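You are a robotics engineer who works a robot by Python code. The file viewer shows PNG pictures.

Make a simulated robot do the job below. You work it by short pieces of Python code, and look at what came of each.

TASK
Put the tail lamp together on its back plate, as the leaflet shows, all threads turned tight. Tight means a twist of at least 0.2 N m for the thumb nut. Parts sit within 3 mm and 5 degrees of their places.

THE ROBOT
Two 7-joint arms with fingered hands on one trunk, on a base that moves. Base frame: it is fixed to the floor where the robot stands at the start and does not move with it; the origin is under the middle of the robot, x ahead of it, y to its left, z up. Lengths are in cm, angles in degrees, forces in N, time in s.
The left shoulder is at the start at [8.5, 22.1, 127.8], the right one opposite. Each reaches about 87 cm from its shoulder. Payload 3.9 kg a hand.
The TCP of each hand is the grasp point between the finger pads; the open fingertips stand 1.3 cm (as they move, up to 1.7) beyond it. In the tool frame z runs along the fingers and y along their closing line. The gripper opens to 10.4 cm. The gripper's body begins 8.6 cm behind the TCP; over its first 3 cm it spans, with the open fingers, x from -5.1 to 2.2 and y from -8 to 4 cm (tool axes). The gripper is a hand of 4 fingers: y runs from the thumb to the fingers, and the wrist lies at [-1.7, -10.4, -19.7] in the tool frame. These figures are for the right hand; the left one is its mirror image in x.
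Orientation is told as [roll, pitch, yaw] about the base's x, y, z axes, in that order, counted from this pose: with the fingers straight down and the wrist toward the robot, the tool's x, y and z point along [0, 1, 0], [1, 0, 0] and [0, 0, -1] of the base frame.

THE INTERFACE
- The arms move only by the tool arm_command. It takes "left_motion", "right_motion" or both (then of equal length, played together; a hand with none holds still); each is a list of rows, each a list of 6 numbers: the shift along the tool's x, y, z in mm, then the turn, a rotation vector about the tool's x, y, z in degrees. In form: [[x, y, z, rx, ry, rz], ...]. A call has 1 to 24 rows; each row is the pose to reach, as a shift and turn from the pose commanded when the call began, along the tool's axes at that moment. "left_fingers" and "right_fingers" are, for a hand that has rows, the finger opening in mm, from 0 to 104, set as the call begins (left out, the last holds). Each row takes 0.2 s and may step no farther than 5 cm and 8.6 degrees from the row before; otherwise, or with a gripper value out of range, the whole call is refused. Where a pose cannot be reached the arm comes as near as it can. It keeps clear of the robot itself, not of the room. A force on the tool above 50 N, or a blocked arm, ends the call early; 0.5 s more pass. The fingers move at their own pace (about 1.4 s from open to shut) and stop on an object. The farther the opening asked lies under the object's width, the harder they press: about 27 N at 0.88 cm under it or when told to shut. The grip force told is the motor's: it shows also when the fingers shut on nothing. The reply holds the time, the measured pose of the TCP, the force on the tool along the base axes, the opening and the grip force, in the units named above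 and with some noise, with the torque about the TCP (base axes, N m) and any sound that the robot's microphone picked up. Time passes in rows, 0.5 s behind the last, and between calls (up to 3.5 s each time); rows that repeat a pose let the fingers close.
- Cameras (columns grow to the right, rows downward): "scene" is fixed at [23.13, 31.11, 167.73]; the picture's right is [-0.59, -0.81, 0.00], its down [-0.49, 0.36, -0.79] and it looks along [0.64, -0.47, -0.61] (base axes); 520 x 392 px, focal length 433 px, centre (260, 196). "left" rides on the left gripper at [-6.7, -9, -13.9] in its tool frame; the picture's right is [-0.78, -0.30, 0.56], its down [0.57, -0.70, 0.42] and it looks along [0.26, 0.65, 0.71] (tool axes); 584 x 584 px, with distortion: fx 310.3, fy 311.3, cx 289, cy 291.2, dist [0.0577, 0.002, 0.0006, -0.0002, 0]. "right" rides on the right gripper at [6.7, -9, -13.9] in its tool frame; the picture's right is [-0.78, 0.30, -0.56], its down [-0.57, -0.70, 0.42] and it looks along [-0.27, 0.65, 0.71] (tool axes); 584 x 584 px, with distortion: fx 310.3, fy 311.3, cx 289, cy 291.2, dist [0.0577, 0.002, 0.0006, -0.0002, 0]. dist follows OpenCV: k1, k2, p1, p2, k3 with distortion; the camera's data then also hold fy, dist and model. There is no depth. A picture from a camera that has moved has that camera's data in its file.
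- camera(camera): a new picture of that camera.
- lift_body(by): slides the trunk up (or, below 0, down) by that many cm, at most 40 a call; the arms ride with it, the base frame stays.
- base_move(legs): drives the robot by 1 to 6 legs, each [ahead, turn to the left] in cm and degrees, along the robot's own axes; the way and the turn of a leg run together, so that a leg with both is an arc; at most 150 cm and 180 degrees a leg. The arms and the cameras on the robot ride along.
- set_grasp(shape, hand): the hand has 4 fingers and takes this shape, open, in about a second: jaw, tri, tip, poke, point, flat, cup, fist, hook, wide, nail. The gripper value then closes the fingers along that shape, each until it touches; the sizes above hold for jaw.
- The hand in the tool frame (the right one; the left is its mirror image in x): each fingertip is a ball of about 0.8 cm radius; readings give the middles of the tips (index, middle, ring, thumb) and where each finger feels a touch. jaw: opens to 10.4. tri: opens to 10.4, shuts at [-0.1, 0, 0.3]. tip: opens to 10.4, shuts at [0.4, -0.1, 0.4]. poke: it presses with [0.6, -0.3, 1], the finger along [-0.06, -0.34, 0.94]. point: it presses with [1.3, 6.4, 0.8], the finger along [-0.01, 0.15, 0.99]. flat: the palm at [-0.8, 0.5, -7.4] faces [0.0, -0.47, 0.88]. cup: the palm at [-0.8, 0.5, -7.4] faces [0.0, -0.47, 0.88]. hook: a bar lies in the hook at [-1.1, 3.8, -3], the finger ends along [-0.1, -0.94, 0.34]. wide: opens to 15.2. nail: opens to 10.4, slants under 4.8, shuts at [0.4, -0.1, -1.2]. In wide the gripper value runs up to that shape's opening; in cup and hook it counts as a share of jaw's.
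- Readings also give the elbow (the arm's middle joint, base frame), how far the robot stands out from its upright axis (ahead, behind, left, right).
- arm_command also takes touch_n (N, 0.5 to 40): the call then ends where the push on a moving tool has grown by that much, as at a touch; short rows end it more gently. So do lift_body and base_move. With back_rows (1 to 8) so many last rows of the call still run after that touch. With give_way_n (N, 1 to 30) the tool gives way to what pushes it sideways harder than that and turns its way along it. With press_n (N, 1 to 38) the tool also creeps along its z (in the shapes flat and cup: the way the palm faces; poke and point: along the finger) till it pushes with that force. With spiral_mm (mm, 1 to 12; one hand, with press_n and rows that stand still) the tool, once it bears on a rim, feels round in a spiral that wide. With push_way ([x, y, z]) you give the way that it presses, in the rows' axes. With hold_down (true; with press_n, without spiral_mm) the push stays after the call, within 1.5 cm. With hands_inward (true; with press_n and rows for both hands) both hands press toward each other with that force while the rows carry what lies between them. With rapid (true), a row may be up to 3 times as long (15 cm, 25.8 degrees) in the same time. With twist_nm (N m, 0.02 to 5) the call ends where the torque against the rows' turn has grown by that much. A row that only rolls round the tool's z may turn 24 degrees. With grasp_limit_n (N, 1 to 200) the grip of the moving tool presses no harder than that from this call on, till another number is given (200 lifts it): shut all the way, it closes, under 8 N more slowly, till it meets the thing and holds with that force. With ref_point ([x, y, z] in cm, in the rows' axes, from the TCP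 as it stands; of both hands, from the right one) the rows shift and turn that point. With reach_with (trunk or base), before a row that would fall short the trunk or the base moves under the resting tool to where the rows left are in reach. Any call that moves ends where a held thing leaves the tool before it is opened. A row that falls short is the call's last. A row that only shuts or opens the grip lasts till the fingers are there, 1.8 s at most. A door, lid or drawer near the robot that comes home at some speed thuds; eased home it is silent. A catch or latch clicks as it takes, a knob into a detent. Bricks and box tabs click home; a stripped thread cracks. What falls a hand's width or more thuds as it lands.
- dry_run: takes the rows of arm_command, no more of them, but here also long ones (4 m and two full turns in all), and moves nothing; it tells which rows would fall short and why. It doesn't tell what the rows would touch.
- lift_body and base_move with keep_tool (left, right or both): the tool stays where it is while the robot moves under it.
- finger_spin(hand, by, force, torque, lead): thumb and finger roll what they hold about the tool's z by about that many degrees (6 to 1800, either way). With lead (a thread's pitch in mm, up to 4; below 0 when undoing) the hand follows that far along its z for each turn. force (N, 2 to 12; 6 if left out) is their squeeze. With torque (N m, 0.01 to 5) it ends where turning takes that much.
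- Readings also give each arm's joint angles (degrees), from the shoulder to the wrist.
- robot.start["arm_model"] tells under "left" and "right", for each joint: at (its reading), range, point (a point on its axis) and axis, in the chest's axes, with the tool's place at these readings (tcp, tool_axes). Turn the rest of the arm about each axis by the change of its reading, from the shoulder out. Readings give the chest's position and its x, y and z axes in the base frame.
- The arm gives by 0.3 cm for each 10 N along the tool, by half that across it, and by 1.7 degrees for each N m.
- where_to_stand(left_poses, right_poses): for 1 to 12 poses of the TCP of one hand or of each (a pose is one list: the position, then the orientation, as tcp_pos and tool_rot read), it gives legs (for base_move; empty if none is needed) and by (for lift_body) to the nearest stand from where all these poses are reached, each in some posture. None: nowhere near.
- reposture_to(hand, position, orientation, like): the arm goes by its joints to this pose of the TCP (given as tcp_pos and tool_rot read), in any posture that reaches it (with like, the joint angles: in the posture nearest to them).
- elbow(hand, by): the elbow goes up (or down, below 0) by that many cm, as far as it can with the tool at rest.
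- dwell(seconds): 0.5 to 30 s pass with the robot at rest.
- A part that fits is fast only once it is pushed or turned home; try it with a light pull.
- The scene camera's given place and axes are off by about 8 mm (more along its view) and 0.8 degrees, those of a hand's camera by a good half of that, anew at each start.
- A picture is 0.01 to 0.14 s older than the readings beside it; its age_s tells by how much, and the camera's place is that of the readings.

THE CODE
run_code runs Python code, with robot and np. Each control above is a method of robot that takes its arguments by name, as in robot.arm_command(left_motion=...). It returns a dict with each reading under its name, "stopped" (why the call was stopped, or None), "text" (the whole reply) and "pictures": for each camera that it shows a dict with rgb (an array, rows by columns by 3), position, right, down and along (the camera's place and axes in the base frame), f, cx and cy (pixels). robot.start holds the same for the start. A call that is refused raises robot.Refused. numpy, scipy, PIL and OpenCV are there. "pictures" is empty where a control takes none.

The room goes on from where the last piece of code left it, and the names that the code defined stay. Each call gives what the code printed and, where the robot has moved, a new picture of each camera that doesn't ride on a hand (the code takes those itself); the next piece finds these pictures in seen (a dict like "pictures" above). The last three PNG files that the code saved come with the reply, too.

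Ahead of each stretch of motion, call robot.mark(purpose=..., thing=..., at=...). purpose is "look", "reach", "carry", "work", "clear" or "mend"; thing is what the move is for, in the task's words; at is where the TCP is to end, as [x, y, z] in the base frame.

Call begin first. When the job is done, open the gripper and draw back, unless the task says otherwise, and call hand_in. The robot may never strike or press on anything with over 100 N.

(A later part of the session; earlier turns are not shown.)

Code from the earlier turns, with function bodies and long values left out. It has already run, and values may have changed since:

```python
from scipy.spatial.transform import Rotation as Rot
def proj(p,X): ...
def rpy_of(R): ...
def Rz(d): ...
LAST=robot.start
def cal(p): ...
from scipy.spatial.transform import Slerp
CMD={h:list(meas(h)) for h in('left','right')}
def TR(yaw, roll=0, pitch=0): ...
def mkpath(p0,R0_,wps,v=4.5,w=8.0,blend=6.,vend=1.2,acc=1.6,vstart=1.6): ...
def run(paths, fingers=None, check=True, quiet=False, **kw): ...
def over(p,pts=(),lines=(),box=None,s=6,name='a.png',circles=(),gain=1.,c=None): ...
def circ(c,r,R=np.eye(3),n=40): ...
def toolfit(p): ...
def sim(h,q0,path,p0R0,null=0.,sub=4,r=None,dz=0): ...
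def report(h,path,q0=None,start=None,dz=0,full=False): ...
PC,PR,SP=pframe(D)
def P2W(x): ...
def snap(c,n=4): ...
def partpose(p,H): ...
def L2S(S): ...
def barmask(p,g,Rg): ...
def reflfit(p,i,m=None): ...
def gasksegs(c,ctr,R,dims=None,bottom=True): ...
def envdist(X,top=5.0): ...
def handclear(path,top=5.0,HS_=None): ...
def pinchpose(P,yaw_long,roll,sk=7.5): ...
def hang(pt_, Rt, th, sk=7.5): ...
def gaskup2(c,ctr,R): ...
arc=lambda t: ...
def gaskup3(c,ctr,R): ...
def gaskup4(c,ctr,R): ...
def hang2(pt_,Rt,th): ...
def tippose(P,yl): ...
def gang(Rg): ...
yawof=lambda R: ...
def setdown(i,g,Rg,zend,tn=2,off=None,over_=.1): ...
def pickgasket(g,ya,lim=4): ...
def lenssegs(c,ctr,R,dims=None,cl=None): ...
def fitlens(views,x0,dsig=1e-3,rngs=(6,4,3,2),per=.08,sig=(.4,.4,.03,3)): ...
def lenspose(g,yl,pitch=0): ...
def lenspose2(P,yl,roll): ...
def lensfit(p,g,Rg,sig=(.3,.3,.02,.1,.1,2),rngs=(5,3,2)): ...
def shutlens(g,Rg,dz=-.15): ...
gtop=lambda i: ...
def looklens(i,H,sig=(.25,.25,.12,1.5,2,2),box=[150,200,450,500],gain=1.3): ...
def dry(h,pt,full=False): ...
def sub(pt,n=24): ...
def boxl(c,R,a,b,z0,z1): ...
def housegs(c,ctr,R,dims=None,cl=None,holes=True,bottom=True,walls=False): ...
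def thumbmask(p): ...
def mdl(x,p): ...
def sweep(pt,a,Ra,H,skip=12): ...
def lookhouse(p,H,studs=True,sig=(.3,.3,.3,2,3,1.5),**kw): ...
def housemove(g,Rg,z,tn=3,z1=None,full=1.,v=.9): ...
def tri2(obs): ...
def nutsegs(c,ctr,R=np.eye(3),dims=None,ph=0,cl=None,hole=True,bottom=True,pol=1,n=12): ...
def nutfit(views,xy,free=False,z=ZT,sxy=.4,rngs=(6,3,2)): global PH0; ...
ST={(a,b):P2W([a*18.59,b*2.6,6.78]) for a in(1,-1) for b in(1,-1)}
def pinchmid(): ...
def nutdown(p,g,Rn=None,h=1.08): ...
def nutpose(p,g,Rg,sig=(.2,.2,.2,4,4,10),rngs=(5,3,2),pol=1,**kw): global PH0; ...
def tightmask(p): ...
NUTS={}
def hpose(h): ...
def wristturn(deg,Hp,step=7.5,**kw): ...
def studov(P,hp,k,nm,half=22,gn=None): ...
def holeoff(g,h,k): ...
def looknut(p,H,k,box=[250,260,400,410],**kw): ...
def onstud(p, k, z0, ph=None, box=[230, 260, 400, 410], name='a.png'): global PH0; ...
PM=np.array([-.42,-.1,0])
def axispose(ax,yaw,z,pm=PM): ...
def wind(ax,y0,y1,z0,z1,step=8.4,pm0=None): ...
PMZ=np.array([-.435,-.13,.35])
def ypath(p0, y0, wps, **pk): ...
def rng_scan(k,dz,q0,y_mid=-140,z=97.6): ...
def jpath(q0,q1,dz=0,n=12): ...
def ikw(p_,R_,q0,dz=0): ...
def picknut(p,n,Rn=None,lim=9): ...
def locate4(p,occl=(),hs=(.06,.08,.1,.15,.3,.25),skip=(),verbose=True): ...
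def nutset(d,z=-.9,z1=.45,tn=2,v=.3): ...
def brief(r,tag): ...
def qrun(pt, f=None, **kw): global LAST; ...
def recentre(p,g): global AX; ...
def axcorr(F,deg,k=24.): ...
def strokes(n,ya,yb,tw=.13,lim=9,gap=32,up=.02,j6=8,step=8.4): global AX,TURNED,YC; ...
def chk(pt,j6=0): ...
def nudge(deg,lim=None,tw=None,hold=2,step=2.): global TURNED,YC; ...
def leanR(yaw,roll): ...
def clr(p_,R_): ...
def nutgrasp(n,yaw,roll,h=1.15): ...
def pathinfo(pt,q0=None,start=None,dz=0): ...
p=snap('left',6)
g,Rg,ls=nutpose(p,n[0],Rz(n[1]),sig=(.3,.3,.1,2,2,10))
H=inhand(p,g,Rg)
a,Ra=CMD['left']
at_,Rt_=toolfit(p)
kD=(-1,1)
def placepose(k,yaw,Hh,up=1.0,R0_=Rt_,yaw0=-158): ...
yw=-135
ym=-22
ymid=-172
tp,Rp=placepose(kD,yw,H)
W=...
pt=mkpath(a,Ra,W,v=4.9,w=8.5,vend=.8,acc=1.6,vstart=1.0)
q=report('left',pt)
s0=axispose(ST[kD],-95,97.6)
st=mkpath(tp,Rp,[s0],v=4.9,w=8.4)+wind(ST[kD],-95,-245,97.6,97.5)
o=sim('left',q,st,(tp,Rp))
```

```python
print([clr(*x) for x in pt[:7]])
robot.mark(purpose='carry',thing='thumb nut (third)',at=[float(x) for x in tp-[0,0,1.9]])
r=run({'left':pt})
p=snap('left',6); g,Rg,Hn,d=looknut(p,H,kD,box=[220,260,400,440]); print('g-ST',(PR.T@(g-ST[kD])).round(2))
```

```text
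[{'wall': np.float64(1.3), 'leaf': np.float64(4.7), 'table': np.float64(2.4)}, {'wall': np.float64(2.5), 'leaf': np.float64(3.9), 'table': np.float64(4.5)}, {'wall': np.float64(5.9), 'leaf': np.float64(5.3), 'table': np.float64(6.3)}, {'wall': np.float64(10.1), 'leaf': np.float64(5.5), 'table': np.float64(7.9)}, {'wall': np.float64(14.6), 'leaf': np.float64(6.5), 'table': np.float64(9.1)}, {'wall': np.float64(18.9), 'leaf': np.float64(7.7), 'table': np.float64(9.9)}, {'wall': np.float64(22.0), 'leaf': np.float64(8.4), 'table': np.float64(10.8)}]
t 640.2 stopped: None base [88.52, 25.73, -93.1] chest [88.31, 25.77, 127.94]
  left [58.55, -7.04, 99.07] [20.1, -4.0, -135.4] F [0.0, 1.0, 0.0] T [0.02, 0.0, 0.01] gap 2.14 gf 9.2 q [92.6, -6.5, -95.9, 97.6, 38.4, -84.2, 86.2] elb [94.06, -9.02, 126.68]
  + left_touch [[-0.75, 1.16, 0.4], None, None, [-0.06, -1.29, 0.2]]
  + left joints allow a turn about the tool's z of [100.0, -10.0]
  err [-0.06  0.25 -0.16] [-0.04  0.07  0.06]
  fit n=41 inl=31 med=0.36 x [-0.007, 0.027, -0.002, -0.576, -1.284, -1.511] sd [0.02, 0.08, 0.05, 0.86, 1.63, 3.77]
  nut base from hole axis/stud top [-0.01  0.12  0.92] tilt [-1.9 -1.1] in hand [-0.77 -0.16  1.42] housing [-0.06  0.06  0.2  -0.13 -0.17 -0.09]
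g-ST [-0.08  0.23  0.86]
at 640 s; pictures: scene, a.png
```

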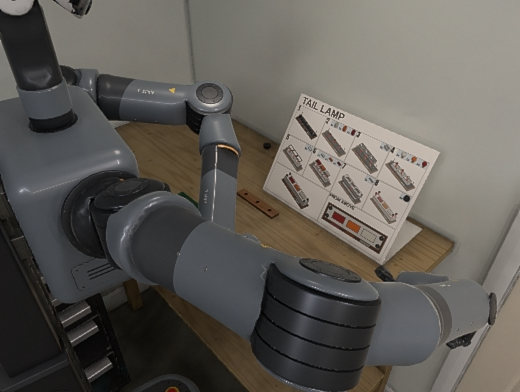

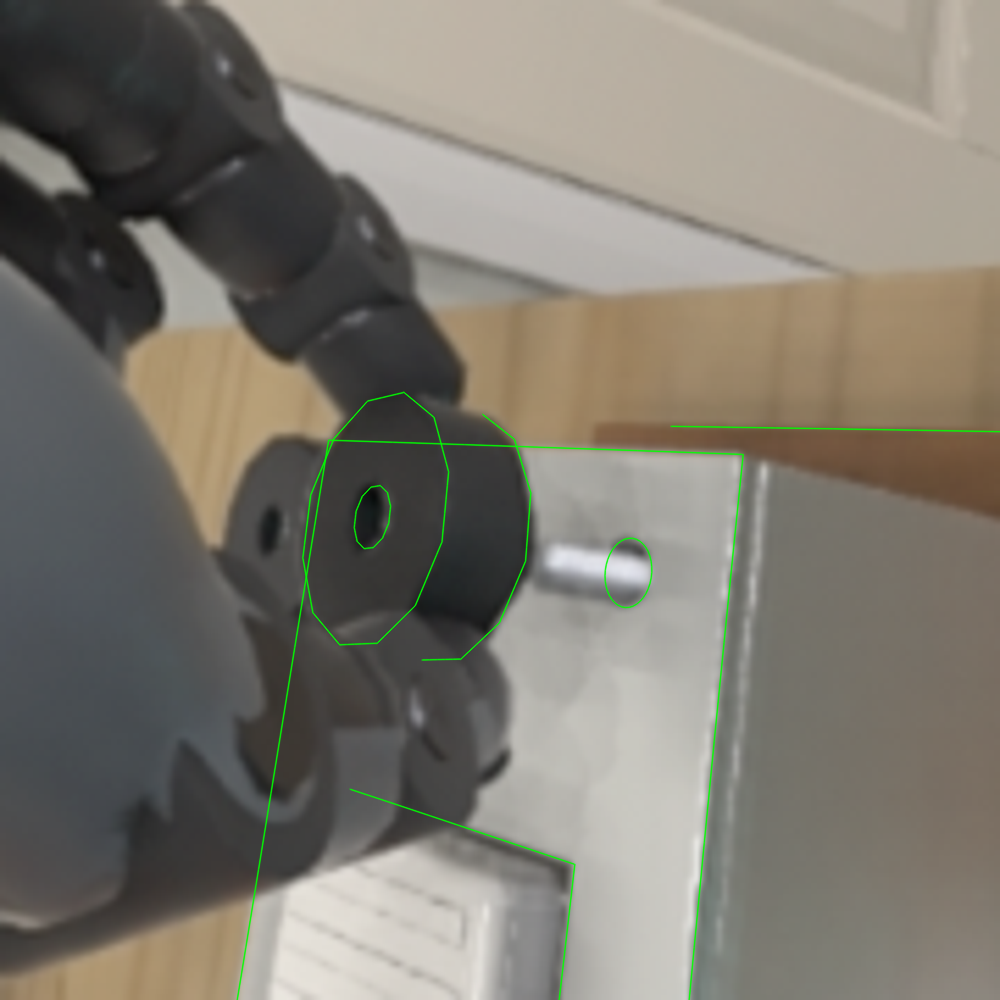

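```python
h,ls=locate4(p,occl=[list(circ(g+[0,0,1.6],1.35))+list(circ(g+[0,0,.5],1.35))],skip=list(ST),verbose=True)
g_,R_=hpose(h); c=cal(p); hole=g_+R_@[-18.6,2.6,5.375]
print('hole',hole,'ST',ST[kD],'hole-ST (plate axes)',(PR.T@(hole-ST[kD])).round(2))
g,Rg=partpose(p,Hn); print('nut',g,PR.T@(g-hole))
u=proj(c,(ST[kD]-[0,0,.3])[None])[0].astype(int); box=[u[0]-45,u[1]-30,u[0]+25,u[1]+30]
cl=Rg.T@(c['position']-g)
ls=[circ(hole,.39),circ(hole+[0,0,1.18],.29),circ(hole,.29)]+L2S(nutsegs(c,g,Rg,cl=cl))+[circ(g,.33)]
a1,_=over(p,lines=ls,box=box,s=9,name=None,gain=1.0); b1,_=over(p,box=box,s=9,name=None,gain=1.0)
from PIL import Image
Image.fromarray(np.vstack([a1,b1])).save('a.png')
print('view dir',(g-c['position'])/np.linalg.norm(g-c['position']), np.linalg.norm(g-c['position']))
```

```text
fit n=373 inl=373 med=0.11 x [-0.024, -0.066, 0.042, -0.005, -0.008, -0.03, 0.006, 0.008, -0.133, -0.126, -0.168, -0.437] sd [0.04, 0.03, 0.04, 0.07, 0.07, 0.07, 0.02, 0.03, 0.04, 0.11, 0.1, 0.14]
hole [58.4  -6.89 95.64] ST [58.48 -6.99 96.89] hole-ST (plate axes) [-0.07  0.11 -1.24]
nut [58.38 -6.77 97.74] [-0.01  0.12  2.1 ]
view dir [ 0.05 -0.79 -0.62] 19.220442616403645
at 640 s; pictures: a.png
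```

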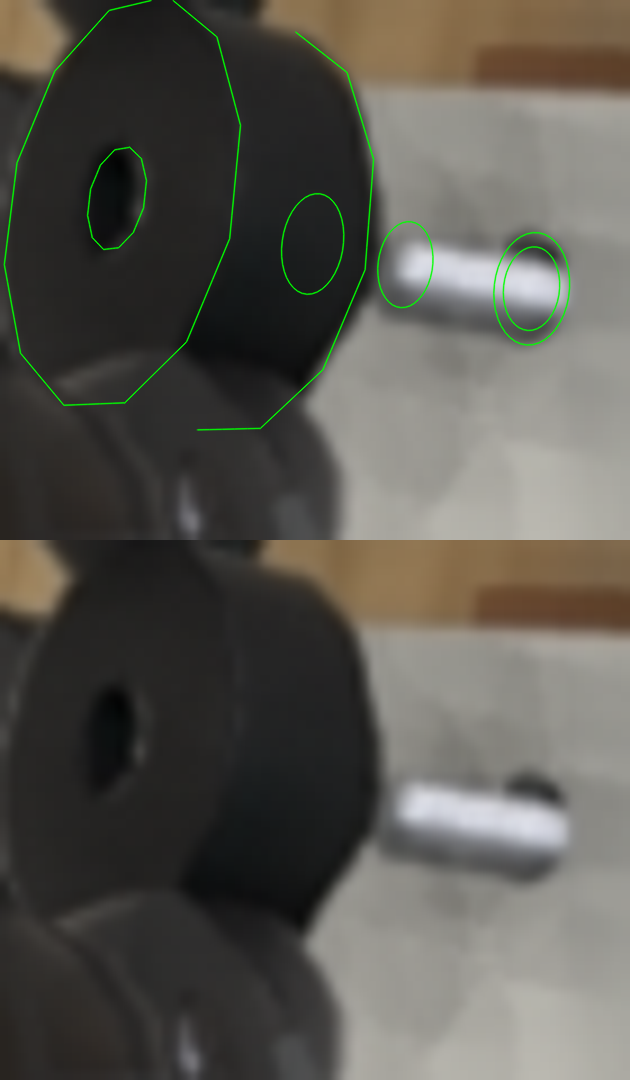

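```python
z_before=CMD['left'][0][2]
r=nutset([-.085,.14,.9],z=-.9)
print('went down',z_before-CMD['left'][0][2])
p=snap('left',6); g,Rg,Hn2,d=looknut(p,Hn,kD,box=[220,260,400,440]); print('g-ST',(PR.T@(g-ST[kD])).round(2))
```

```text
rows 7
t 642.4 stopped: stopped in row 7 (left hand): the force on the tool changed by as much as was asked; the commanded pose now lies on the row's line, as far along as the tool got base [88.52, 25.73, -93.2] chest [88.33, 25.78, 127.96]
  left [58.61, -7.38, 97.46] [20.1, -4.0, -135.4] F [-0.1, -1.2, 2.3] T [-0.03, 0.03, -0.03] gap 2.05 gf 8.9 q [91.2, -7.2, -98.2, 96.1, 36.8, -82.8, 87.0] elb [94.22, -8.7, 125.84]
  + left_touch [[-0.7, 1.13, 0.34], None, None, [-0.08, -1.42, 0.18]]
  + left joints allow a turn about the tool's z of [100.0, -10.0]
  + stopped in row 7 (left hand) the force on the tool changed by as much as was asked; the commanded pose now lies on the row's line, as far along as the tool got
went down 1.967832177499389
  fit n=38 inl=31 med=0.36 x [0.019, 0.018, -0.001, -1.57, -0.284, -2.001] sd [0.03, 0.08, 0.05, 0.8, 1.67, 4.1]
  nut base from hole axis/stud top [ 0.1  -0.2  -0.88] tilt [-1.9  0.7] in hand [-0.74 -0.17  1.43] housing [-0.06  0.05  0.21 -0.19 -0.24 -0.15]
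g-ST [ 0.03 -0.06 -0.95]
at 642 s; pictures: scene, a.png
```

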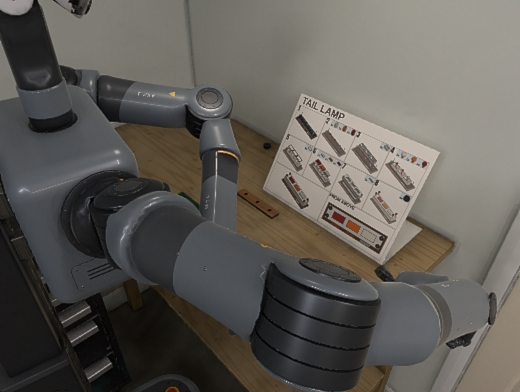

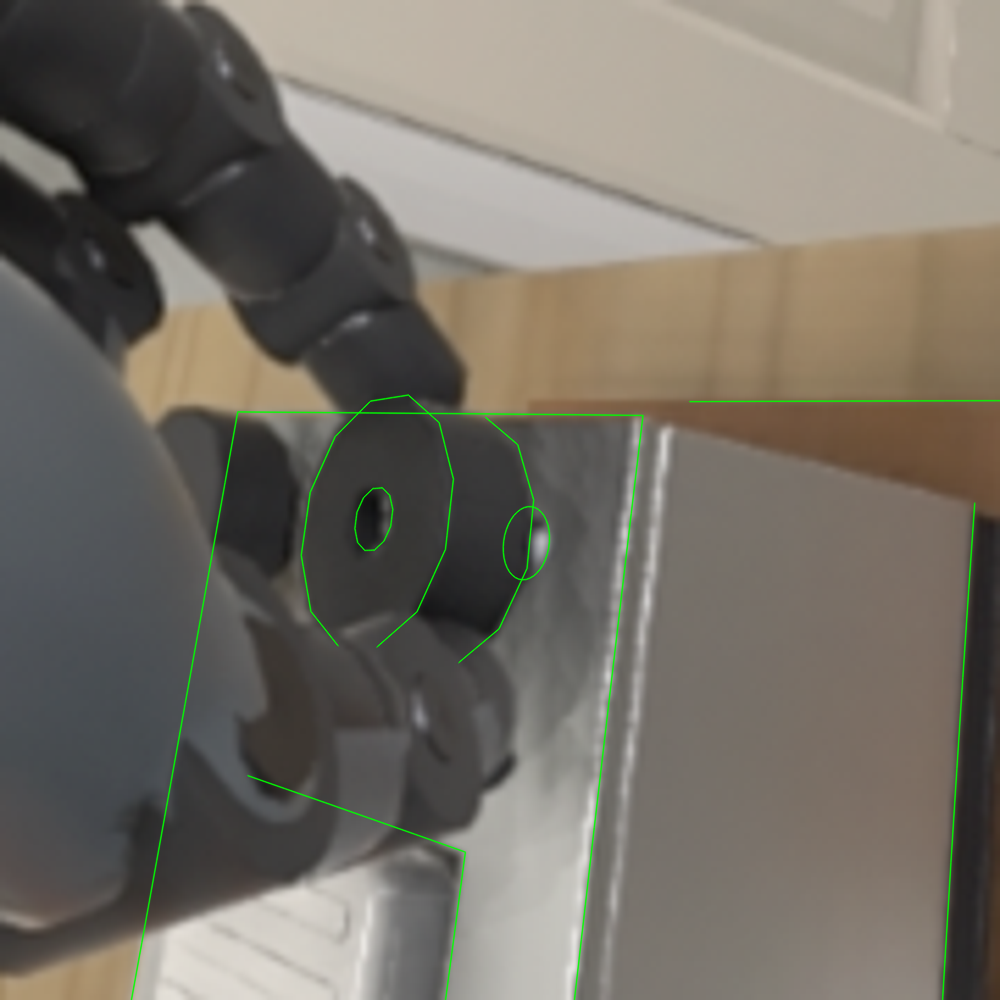

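```python
NUTS[kD]=4
p0,R_=CMD['left']; cgrip=Hn2[0]+Hn2[1]@[0,0,1.12]; print('grip centre in hand',cgrip)
piv=p0+R_@cgrip; piv[:2]+=np.array(LAST['left_wrist_force'][:2])/24*.7
AX=piv.copy(); Re=TR(-95); zD=piv[2]+PMZ[2]; print(AX,zD)
N=6; sl=Slerp([0,1],Rot.from_matrix(np.array([R_,Re]))); pt=[(p0,R_)]
for i in range(1,N+1):
    t=i/N; Ri=sl(t).as_matrix(); off=cgrip+(np.r_[PM[:2],PMZ[2]]-cgrip)*t; pt.append((piv-Ri@off,Ri))
print([x[0].round(2) for x in pt], axispose(AX,-95,zD)[0])
robot.mark(purpose='work',thing='thumb nut (third)',at=[float(x) for x in pt[-1][0]])
r=qrun(pt,32); brief(r,'back'); YC=-95; TURNED=0
p=snap('left',6); g,ph=onstud(p,kD,-.9)
```

```text
grip centre in hand [-0.39 -0.07  0.37]
[58.49 -7.06 96.96] 97.30615897100034
[array([58.64, -7.22, 97.44]), array([58.68, -7.26, 97.42]), array([58.73, -7.26, 97.4 ]), array([58.77, -7.25, 97.38]), array([58.82, -7.24, 97.36]), array([58.86, -7.22, 97.33]), array([58.9 , -7.19, 97.31])] [58.9  -7.19 97.31]
  back t 645 yaw -95 z 97.29 F [-0.7, -0.3, 0.1] Tz -0.02 gap 3.42 gf 0.1 q [90, -9, -94, 92, 49, -91, 124]  []
  nut gap to housing 0.56 off [ 0.   -0.01] phase 24 score 29 in tool [-0.51 -0.2   1.25] housing [-0.07  0.03  0.16 -0.19 -0.    0.09]
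at 645 s; pictures: scene, a.png
```

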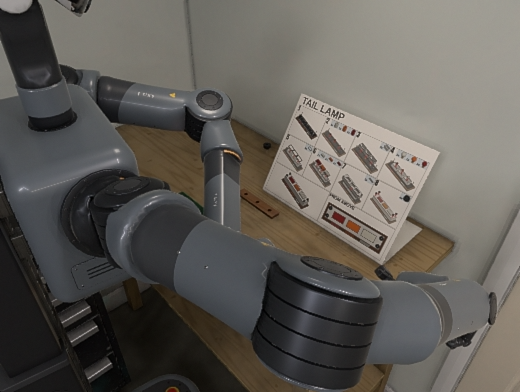

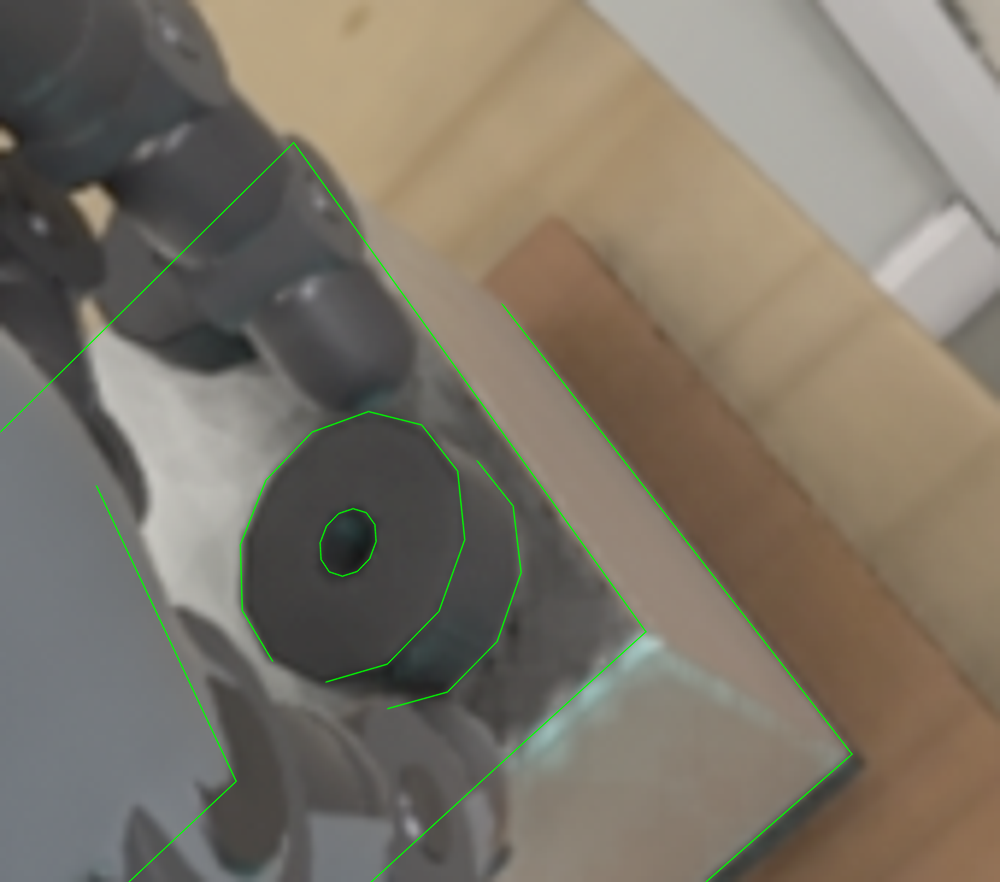

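```python
p0,R_=CMD['left']; z=p0[2]
r=qrun([(p0,R_)]*2,0,grasp_limit_n=9); brief(r,'grip')
AX=AX+np.r_[np.array(r['left_mean force'][:2])/24*.7,0]; pm0=R_.T@(AX-p0); pm0[2]=0
r=qrun(wind(AX,-95,-235,z,z,pm0=pm0),press_n=2); YC=-235; TURNED=140; brief(r,'first'); print(r['left_ft_torque'],CMD['left'][0])
p=snap('left',6); g,ph=onstud(p,kD,-.8)
```

```text
grip t 647 yaw -95 z 97.27 F [-0.7, 1.0, -0.1] Tz 0.04 gap 2.47 gf 4.3 q [90, -9, -94, 92, 49, -91, 124]  []
  first t 651 yaw 125 z 97.12 F [2.0, 1.3, 3.0] Tz 0.01 gap 2.09 gf 8.8 q [86, -3, -80, 70, 116, -62, -64]  []
[0.0, -0.02, 0.01] [58.08 -7.21 97.36]
  nut gap to housing 0.04 off [0.03 0.01] phase 24 score 23 in tool [-0.37 -0.    1.46] housing [-0.06  0.02  0.31 -0.03  0.03  0.39]
at 651 s; pictures: scene, a.png
```

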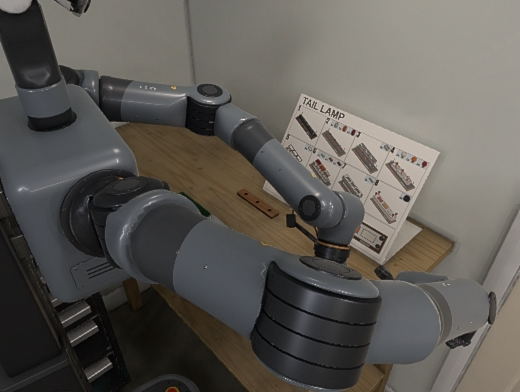

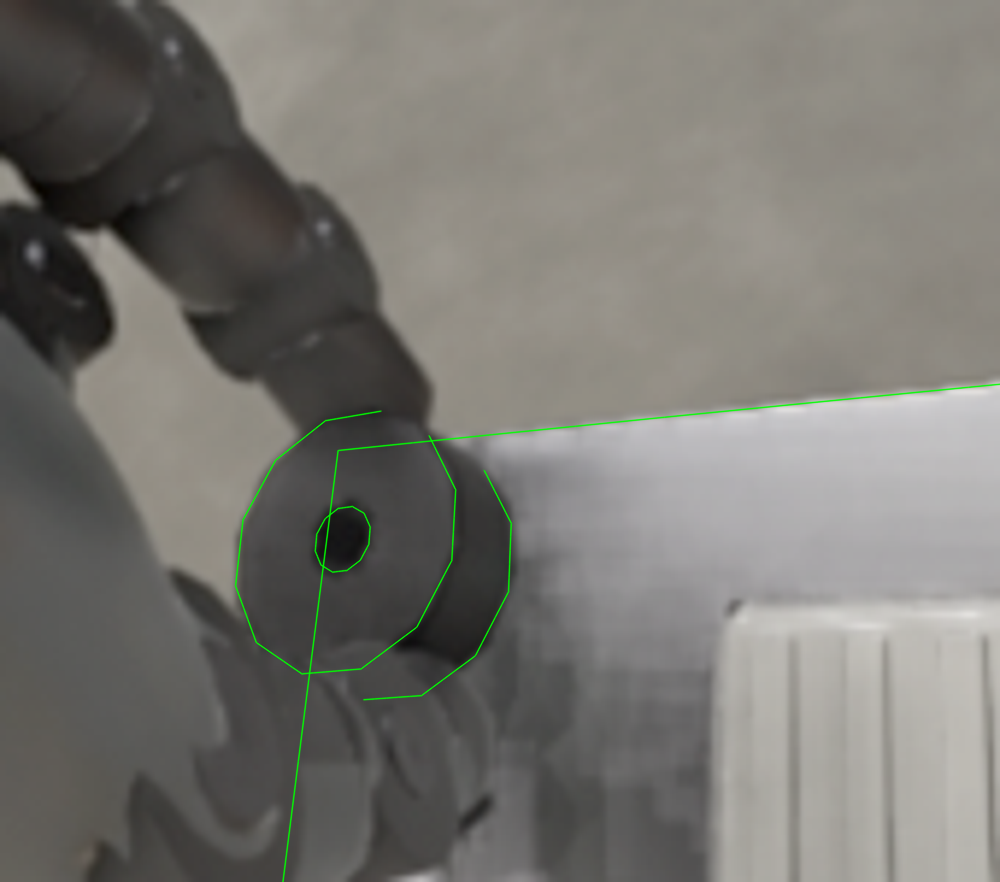

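```python
AX=AX+.6*axcorr([2.0,1.3],140)
print(strokes(4,-95,-235,tw=.13,lim=9,up=.03))
p=snap('left',6); g,ph=onstud(p,kD,-.9)
```

```text
back t 656 yaw -95 z 97.11 F [0.2, 0.1, 0.3] Tz 0.01 gap 3.26 gf 0.0 q [90, -9, -94, 93, 50, -90, 124]  []
  turn 280 t 660 yaw 125 z 97.11 F [0.8, -1.6, 0.6] Tz 0.00 gap 2.08 gf 8.7 q [89, -3, -82, 70, 120, -60, -65]  []
  back t 666 yaw -95 z 97.16 F [-0.3, 0.2, 0.4] Tz 0.03 gap 3.24 gf 0.0 q [91, -8, -94, 93, 50, -90, 124]  []
  turn 420 t 670 yaw 125 z 97.08 F [0.8, -1.2, 0.6] Tz 0.01 gap 2.03 gf 9.1 q [89, -3, -82, 69, 121, -60, -65]  []
  back t 676 yaw -95 z 97.14 F [-0.3, 0.3, 0.1] Tz 0.02 gap 3.29 gf 0.1 q [91, -8, -94, 93, 50, -91, 124]  []
  turn 560 t 680 yaw 125 z 97.11 F [0.9, 1.1, -0.1] Tz 0.04 gap 2.06 gf 9.3 q [89, -3, -82, 69, 120, -61, -65]  []
  back t 685 yaw -95 z 97.06 F [-0.3, -1.4, -0.5] Tz 0.00 gap 3.27 gf 0.1 q [89, -9, -94, 92, 49, -91, 123]  []
  turn 700 t 690 yaw 125 z 97.03 F [1.3, 1.5, -0.3] Tz 0.01 gap 2.16 gf 8.7 q [88, -3, -82, 70, 119, -60, -64]  []
None
  nut gap to housing 0.10 off [ 0.01 -0.03] phase 10 score 21 in tool [-0.47  0.01  1.49] housing [-0.06  0.06  0.19 -0.17  0.19  0.14]
at 690 s; pictures: scene, a.png
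```

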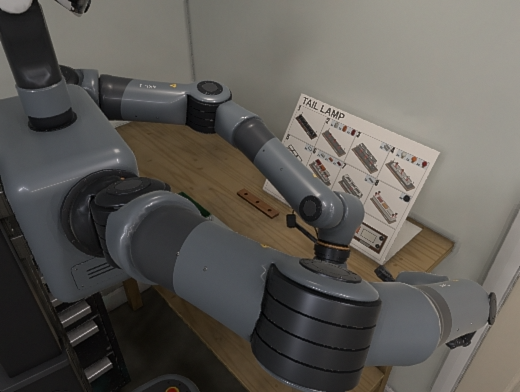

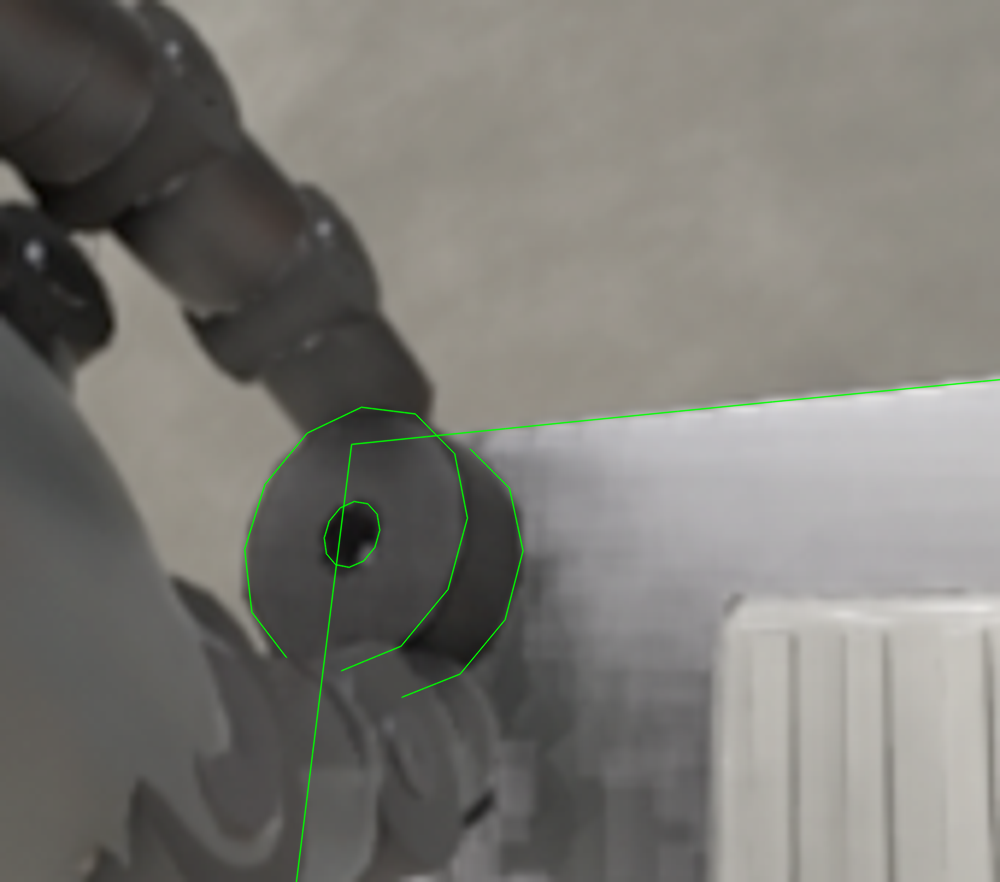

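```python
res=strokes(1,-95,-235,tw=.13,lim=9,up=.1)
if res is None: res=strokes(3,-95,-235,tw=.13,lim=9,up=.04)
print(res)
p=snap('left',6); g,ph=onstud(p,kD,-1.1)
```

```text
back t 696 yaw -95 z 97.16 F [-0.5, -0.2, -0.7] Tz -0.02 gap 3.13 gf 0.0 q [89, -8, -94, 93, 48, -91, 124]  []
  turn 840 t 700 yaw 125 z 97.01 F [-1.8, -0.1, 1.1] Tz 0.01 gap 2.06 gf 4.2 q [88, -3, -81, 70, 119, -61, -64]  []
  back t 705 yaw -95 z 97.22 F [0.7, 0.1, 0.2] Tz 0.01 gap 3.10 gf 0.0 q [90, -9, -94, 92, 49, -91, 123]  []
  turn 980 t 710 yaw 125 z 97.17 F [3.5, 0.8, -0.3] Tz 0.04 gap 1.97 gf 8.9 q [89, -2, -82, 70, 120, -60, -65]  []
  back t 715 yaw -95 z 97.28 F [0.8, -0.2, 1.1] Tz 0.02 gap 3.07 gf 0.1 q [91, -8, -94, 93, 50, -90, 124]  []
  turn 1120 t 720 yaw 125 z 97.22 F [-2.3, 0.2, 0.1] Tz 0.04 gap 2.02 gf 9.2 q [89, -3, -82, 70, 120, -60, -64]  []
  back t 725 yaw -95 z 97.21 F [0.7, 0.0, 0.3] Tz 0.00 gap 3.19 gf 0.0 q [91, -9, -94, 92, 50, -90, 124]  []
  turn 1260 t 730 yaw 125 z 97.15 F [-1.1, -0.3, -0.8] Tz 0.06 gap 1.99 gf 3.9 q [89, -3, -82, 70, 119, -60, -64]  []
None
  nut gap to housing -0.16 off [ 0.02 -0.03] phase 11 score 17 in tool [-0.28  0.04  1.76] housing [-0.06  0.02  0.2  -0.32 -0.01  0.28]
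at 730 s; pictures: scene, a.png
```

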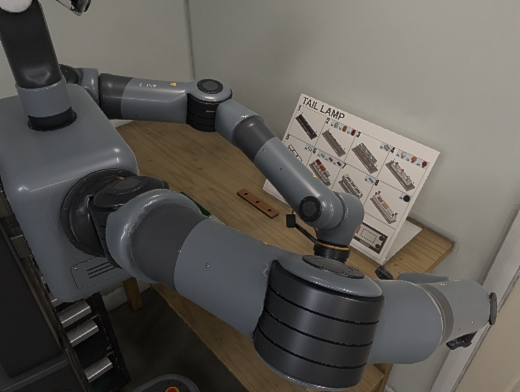

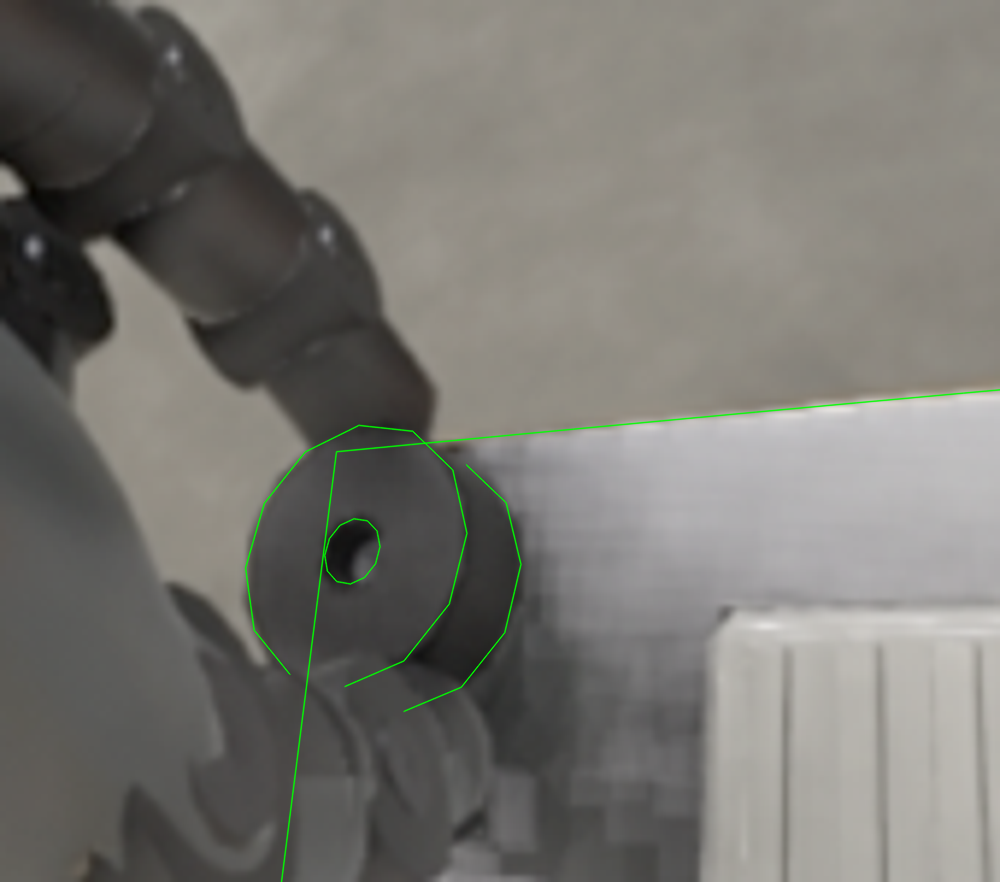

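```python
print(LAST['left_touch'],LAST['left_fingertips'])
res=strokes(1,-95,-235,tw=.24,lim=16,up=-.08)
print(res,LAST['left_ft_torque'],LAST['left_touch'],LAST['left_fingertips'])
p=snap('left',6); g,ph=onstud(p,kD,-1.15)
```

```text
[[-0.64, 1.08, 0.36], None, None, [-0.05, -1.4, 0.31]] [[-0.79, 1.62, 0.39], [1.12, -0.19, -5.52], [2.89, -0.55, -6.28], [0.1, -1.96, 0.28]]
  back t 735 yaw -95 z 96.95 F [-0.8, -0.1, 0.3] Tz 0.02 gap 3.13 gf 0.1 q [90, -9, -94, 93, 49, -91, 124]  []
  turn 1400 t 740 yaw 125 z 97.02 F [1.0, 0.1, 0.4] Tz -0.01 gap 1.95 gf 16.0 q [88, -3, -82, 69, 119, -61, -64]  []
None [0.0, -0.04, -0.01] [[-0.65, 1.09, 0.39], None, None, [-0.11, -1.26, 0.32]] [[-0.74, 1.52, 0.4], [1.13, -0.21, -5.63], [3.01, -0.37, -6.46], [0.12, -1.91, 0.29]]
  nut gap to housing 0.20 off [-0.    0.03] phase 14 score 4 in tool [-0.24 -0.05  0.8 ] housing [-0.06  0.07  0.34 -0.11 -0.02  0.48]
at 740 s; pictures: scene, a.png
```

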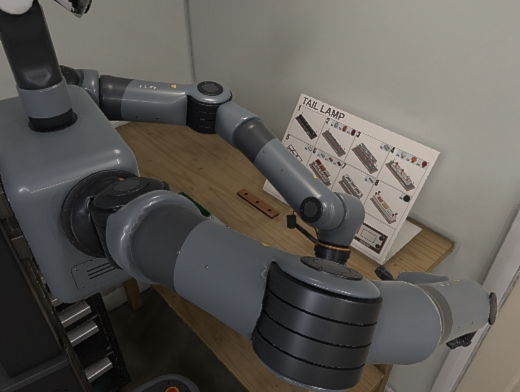

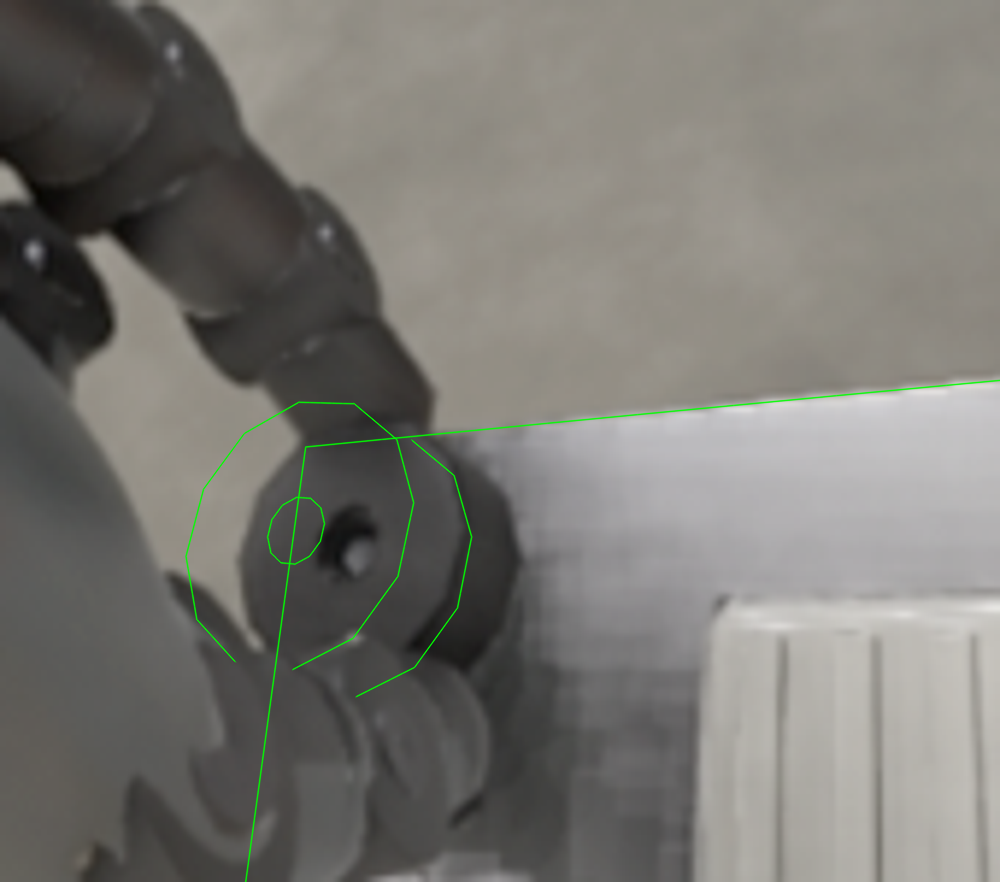

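```python
res=strokes(1,-95,-235,tw=.26,lim=20,up=.04)
print(res,LAST['left_ft_torque'],LAST['left_touch'],LAST['left_fingertips'])
p=snap('left',6); over(p,box=[230,260,400,410],s=5,gain=1.5,name='a.png');
```

```text
back t 745 yaw -95 z 97.06 F [0.6, -0.2, -0.6] Tz -0.01 gap 3.12 gf 0.0 q [90, -9, -94, 93, 49, -91, 124]  []
  turn 1539 t 752 yaw 126 z 97.06 F [2.1, 0.1, -0.2] Tz 0.24 gap 1.88 gf 20.1 q [88, -3, -82, 70, 119, -60, -64] stopped in row 18 (left hand): the torque grew by the amount asked; the commanded pose is now the measured one []
stop [0.04, -0.01, 0.24] [[-0.77, 1.12, 0.43], None, None, [0.06, -1.3, 0.16]] [[-0.78, 1.61, 0.37], [1.14, -0.12, -5.72], [3.02, -0.44, -6.42], [-0.07, -1.88, 0.24]]
at 752 s; pictures: scene, a.png
```

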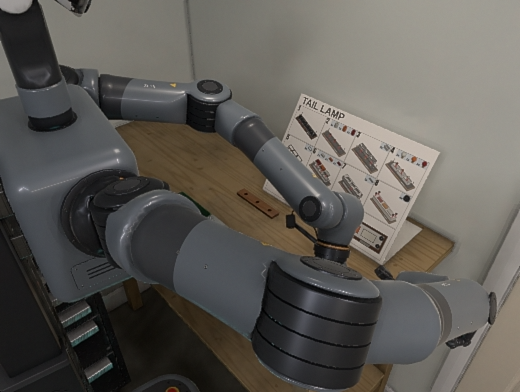

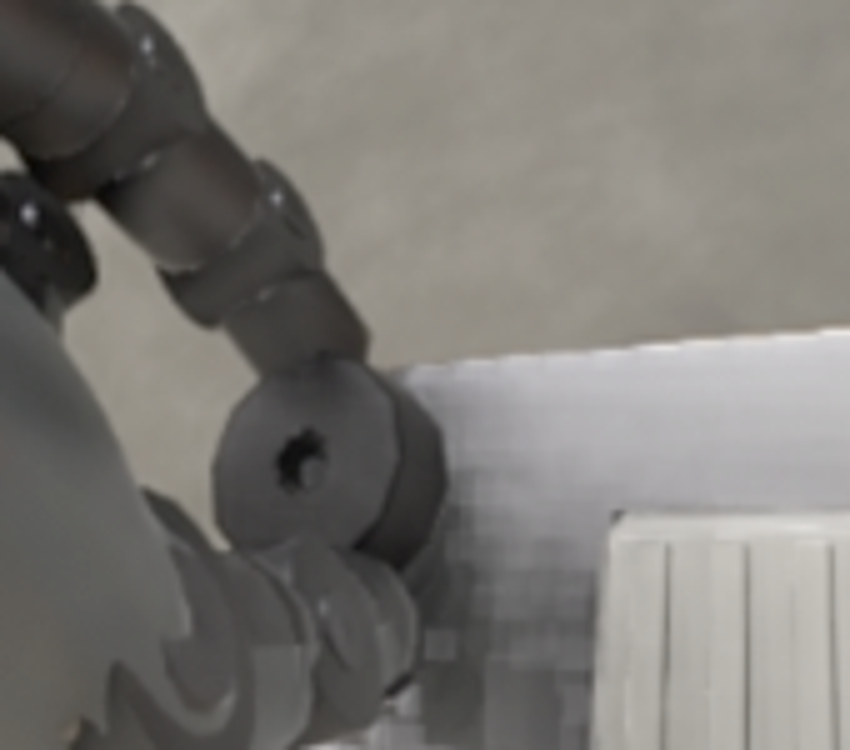

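```python
r=nudge(8,lim=24,hold=3); print(r['left_mean force'])
```

```text
nudge 1547 t 754 yaw 118 z 97.06 F [0.7, 2.6, 0.7] Tz 0.29 gap 1.82 gf 23.6 q [88, -7, -80, 63, 120, -67, -73]  []
   [0.03, 0.06, 0.29] [[-0.83, 1.11, 0.38], None, None, [-0.03, -1.27, 0.21]] [-0.78, 1.61, 0.37] [-0.07, -1.88, 0.24]
[1.02, 0.77, 0.42]
at 754 s; pictures: scene
```

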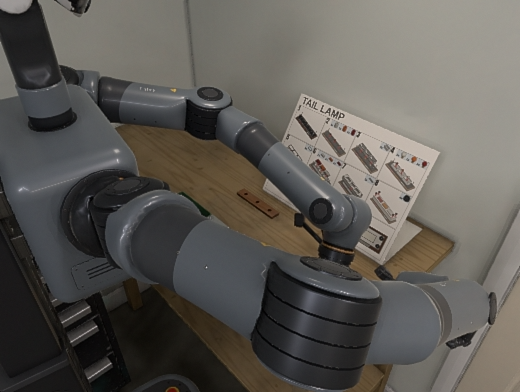

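```python
p0,R_=CMD['left']; kB=(-1,-1)
AXD=p0+R_@np.array([-.42,-.12,0])+np.array([1.0,.8,0])/24
AX=AXD+(ST[kB]-ST[kD]); zB=p0[2]
yb=-165; tb,Rb=axispose(AX,yb,zB)
def axp(ax,yaw,z): return axispose(ax,yaw,z)
W=[(p0+[0,0,2.3],R_),axp((AXD+AX)/2,(YC+yb)/2,zB+2.8),axp(AX,yb,zB+2.3),(tb+[0,0,1.2],Rb)]
pt=[(p0,R_)]*2+mkpath(p0,R_,W,v=2.2,w=8.4,blend=.8,vend=.6,vstart=1.1,acc=.8)
print(len(pt)); 
for p_,Ri in pt: print(p_.round(2),np.round(rpy_of(Ri),0))
report('left',pt); dry('left',pt)
```

```text
15
[58.14 -7.05 97.05] [  0.  -0. 118.]
[58.14 -7.05 97.05] [  0.  -0. 118.]
[58.14 -7.05 98.1 ] [  0.  -0. 118.]
[58.19 -7.32 99.39] [  0.  -0. 121.]
[58.29 -7.9  99.5 ] [  0.  -0. 129.]
[58.4  -8.48 99.6 ] [  0.  -0. 137.]
[58.5  -9.06 99.7 ] [  0.  -0. 145.]
[58.61 -9.64 99.81] [  0.  -0. 153.]
[ 58.72 -10.2   99.78] [  0.   0. 161.]
[ 58.83 -10.76  99.68] [  0.   0. 169.]
[ 58.95 -11.31  99.57] [  0.   0. 177.]
[ 59.07 -11.87  99.47] [   0.    0. -175.]
[ 59.16 -12.3   99.39] [   0.    0. -168.]
[ 59.21 -12.53  98.82] [   0.    0. -165.]
[ 59.21 -12.53  98.25] [   0.    0. -165.]
left rows 15 link-axis dist {'chest': 36.8, 'studs': 20.6, 'bench': 23.2, 'leaf': 31.4} min elbow z 125.4 ikerr 0.0 margins [21  8 17 47 32 47 99] end q [ 148  -14 -129   95  131   14   36] elb [ 86.   4. 145.]
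every row is in reach
at 754 s; pictures: scene
```

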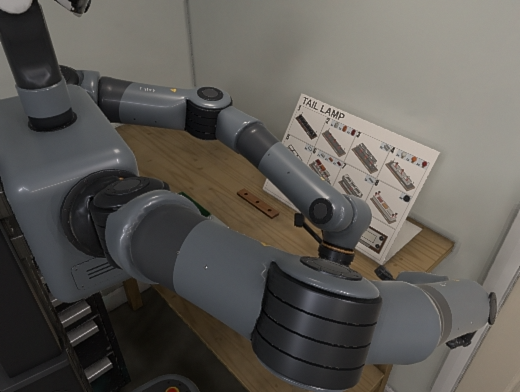

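```python
report('left',pt,full=True); print(LAST['chest position'],LAST['left_joint angles'])
```

```text
left rows 15 link-axis dist {'chest': 36.8, 'studs': 20.6, 'bench': 23.2, 'leaf': 31.4} min elbow z 125.4 ikerr 0.0 margins [21  8 17 47 32 47 99] end q [ 148  -14 -129   95  131   14   36] elb [ 86.   4. 145.]
[58. -7. 97.] [ 88.  -7. -80.  63. 120. -67. -73.] 0.0 elb [ 95.  -9. 125.] wr [ 62. -17. 117.]
[58. -7. 97.] [ 88.  -7. -80.  63. 120. -67. -73.] 0.0 elb [ 95.  -9. 125.] wr [ 62. -17. 117.]
[58. -7. 98.] [ 89.  -6. -79.  64. 120. -68. -72.] 0.0 elb [ 95.  -9. 126.] wr [ 62. -17. 118.]
[58. -7. 99.] [ 90.  -3. -79.  68. 120. -65. -67.] 0.0 elb [ 96. -10. 127.] wr [ 62. -17. 119.]
[58. -8. 99.] [ 90.   0. -81.  73. 119. -59. -59.] 0.0 elb [ 97. -11. 127.] wr [ 64. -17. 119.]
[ 58.  -8. 100.] [ 91.   4. -83.  78. 118. -52. -50.] 0.0 elb [ 98. -11. 128.] wr [ 65. -17. 119.]
[ 59.  -9. 100.] [ 94.   7. -86.  82. 115. -45. -40.] 0.0 elb [ 99. -12. 130.] wr [ 66. -16. 119.]
[ 59. -10. 100.] [ 97.   9. -90.  87. 113. -38. -29.] 0.0 elb [100. -12. 131.] wr [ 67. -16. 119.]
[ 59. -10. 100.] [101.  10. -95.  90. 109. -30. -16.] 0.0 elb [100. -12. 134.] wr [ 68. -15. 119.]
[ 59. -11. 100.] [ 107.   10. -102.   94.  104.  -22.    0.] 0.0 elb [ 99. -11. 136.] wr [ 69. -14. 119.]
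[ 59. -11. 100.] [ 118.    8. -112.   96.   97.  -10.   23.] 0.0 elb [ 97.  -9. 140.] wr [ 69. -13. 119.]
[ 59. -12.  99.] [ 140.   -6. -126.   97.  114.   10.   35.] 0.0 elb [ 90.  -1. 145.] wr [ 70. -13. 119.]
[ 59. -12.  99.] [ 146.  -10. -128.   97.  125.   13.   36.] 0.0 elb [ 88.   2. 146.] wr [ 70. -12. 119.]
[ 59. -13.  99.] [ 148.  -14. -129.   96.  131.   14.   37.] 0.0 elb [ 87.   4. 145.] wr [ 70. -11. 118.]
[ 59. -13.  98.] [ 148.  -15. -129.   96.  131.   14.   37.] 0.0 elb [ 86.   4. 145.] wr [ 70. -11. 118.]
[88.41, 25.91, 128.23] [87.8, -6.6, -79.8, 63.1, 119.8, -67.3, -72.6]
at 754 s; pictures: none, as the robot has not moved
```

```python
yb=-195; tb,Rb=axispose(AX,yb,zB)
W=[(p0+[0,0,2.3],R_),axp((AXD+AX)/2,(YC+yb)/2,zB+2.6),axp(AX,yb,zB+2.3),(tb+[0,0,1.5],Rb)]
pt=[(p0,R_)]*2+mkpath(p0,R_,W,v=2.0,w=8.4,blend=.8,vend=.6,vstart=1.1,acc=.8)
for p_,Ri in pt: print(p_.round(2),np.round(rpy_of(Ri),0))
report('left',pt)
robot.mark(purpose='reach',thing='thumb nut (second)',at=[float(x) for x in tb])
r=qrun(pt,35); brief(r,'over B'); YC=yb
p=snap('left',6); g,ph=onstud(p,kB,-1.25,box=[230,260,420,440])
```

```text
[58.14 -7.05 97.05] [  0.  -0. 118.]
[58.14 -7.05 97.05] [  0.  -0. 118.]
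[58.14 -7.05 98.09] [  0.  -0. 118.]
[58.21 -7.5  99.4 ] [  0.  -0. 122.]
[58.35 -8.42 99.5 ] [  0.  -0. 130.]
[58.5  -9.34 99.6 ] [  0.  -0. 138.]
[ 58.64 -10.26  99.59] [  0.   0. 146.]
[ 58.78 -11.17  99.49] [  0.   0. 154.]
[ 58.91 -11.96  99.4 ] [  0.   0. 160.]
[ 58.99 -12.46  99.12] [  0.   0. 165.]
[ 58.99 -12.48  98.55] [  0.   0. 165.]
left rows 11 link-axis dist {'chest': 36.8, 'studs': 20.6, 'bench': 23.2, 'leaf': 31.4} min elbow z 125.4 ikerr 0.0 margins [69 16 50 55 43 47 99] end q [ 99  10 -96  87 108 -28 -14] elb [100. -12. 133.]
  over B t 757 yaw 165 z 98.49 F [-0.2, 1.5, 0.0] Tz -0.03 gap 3.40 gf 0.1 q [101, 10, -97, 87, 110, -29, -16]  []
  nut gap to housing -0.07 off [ 0.02 -0.1 ] phase 28 score 21 in tool [-0.6  -0.34  2.58] housing [-0.    0.3   0.27 -0.16 -0.26  0.24]
at 757 s; pictures: scene, a.png
```

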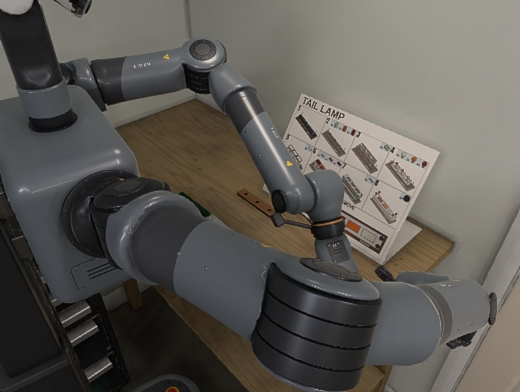

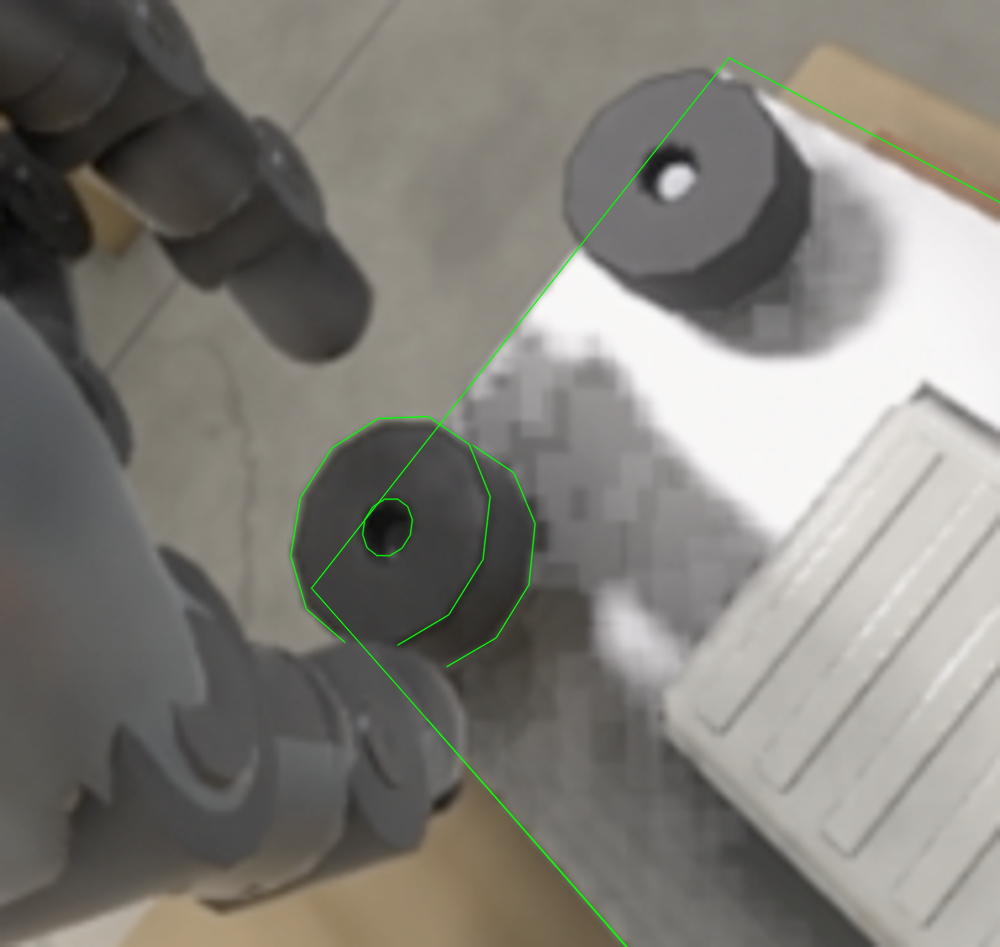

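```python
p1,R1=CMD['left']
r=qrun([(p1-[0,0,d_],R1) for d_ in(.6,1.15,1.5)],touch_n=3); brief(r,'down')
if not r['stopped']:
    robot.mark(purpose='work',thing='thumb nut (second)',at=[float(x) for x in tb])
    TURNED=0; print(strokes(1,-195,-237,tw=.29,lim=24,step=3.5),LAST['left_ft_torque'],LAST['left_touch'])
    p=snap('left',6); over(p,box=[230,260,420,440],s=5,gain=1.3,name='a.png');
```

```text
down t 758 yaw 164 z 96.85 F [0.5, -0.1, 0.7] Tz 0.03 gap 3.40 gf 0.0 q [99, 8, -98, 86, 109, -28, -16]  []
  turn 42 t 764 yaw 123 z 96.96 F [-2.0, -1.5, -0.6] Tz 0.24 gap 1.86 gf 24.2 q [86, -7, -78, 54, 119, -70, -75]  []
None [0.0, 0.02, 0.24] [[-0.76, 1.05, 0.44], None, None, [-0.26, -1.45, 0.14]]
at 763 s; pictures: scene, a.png
```

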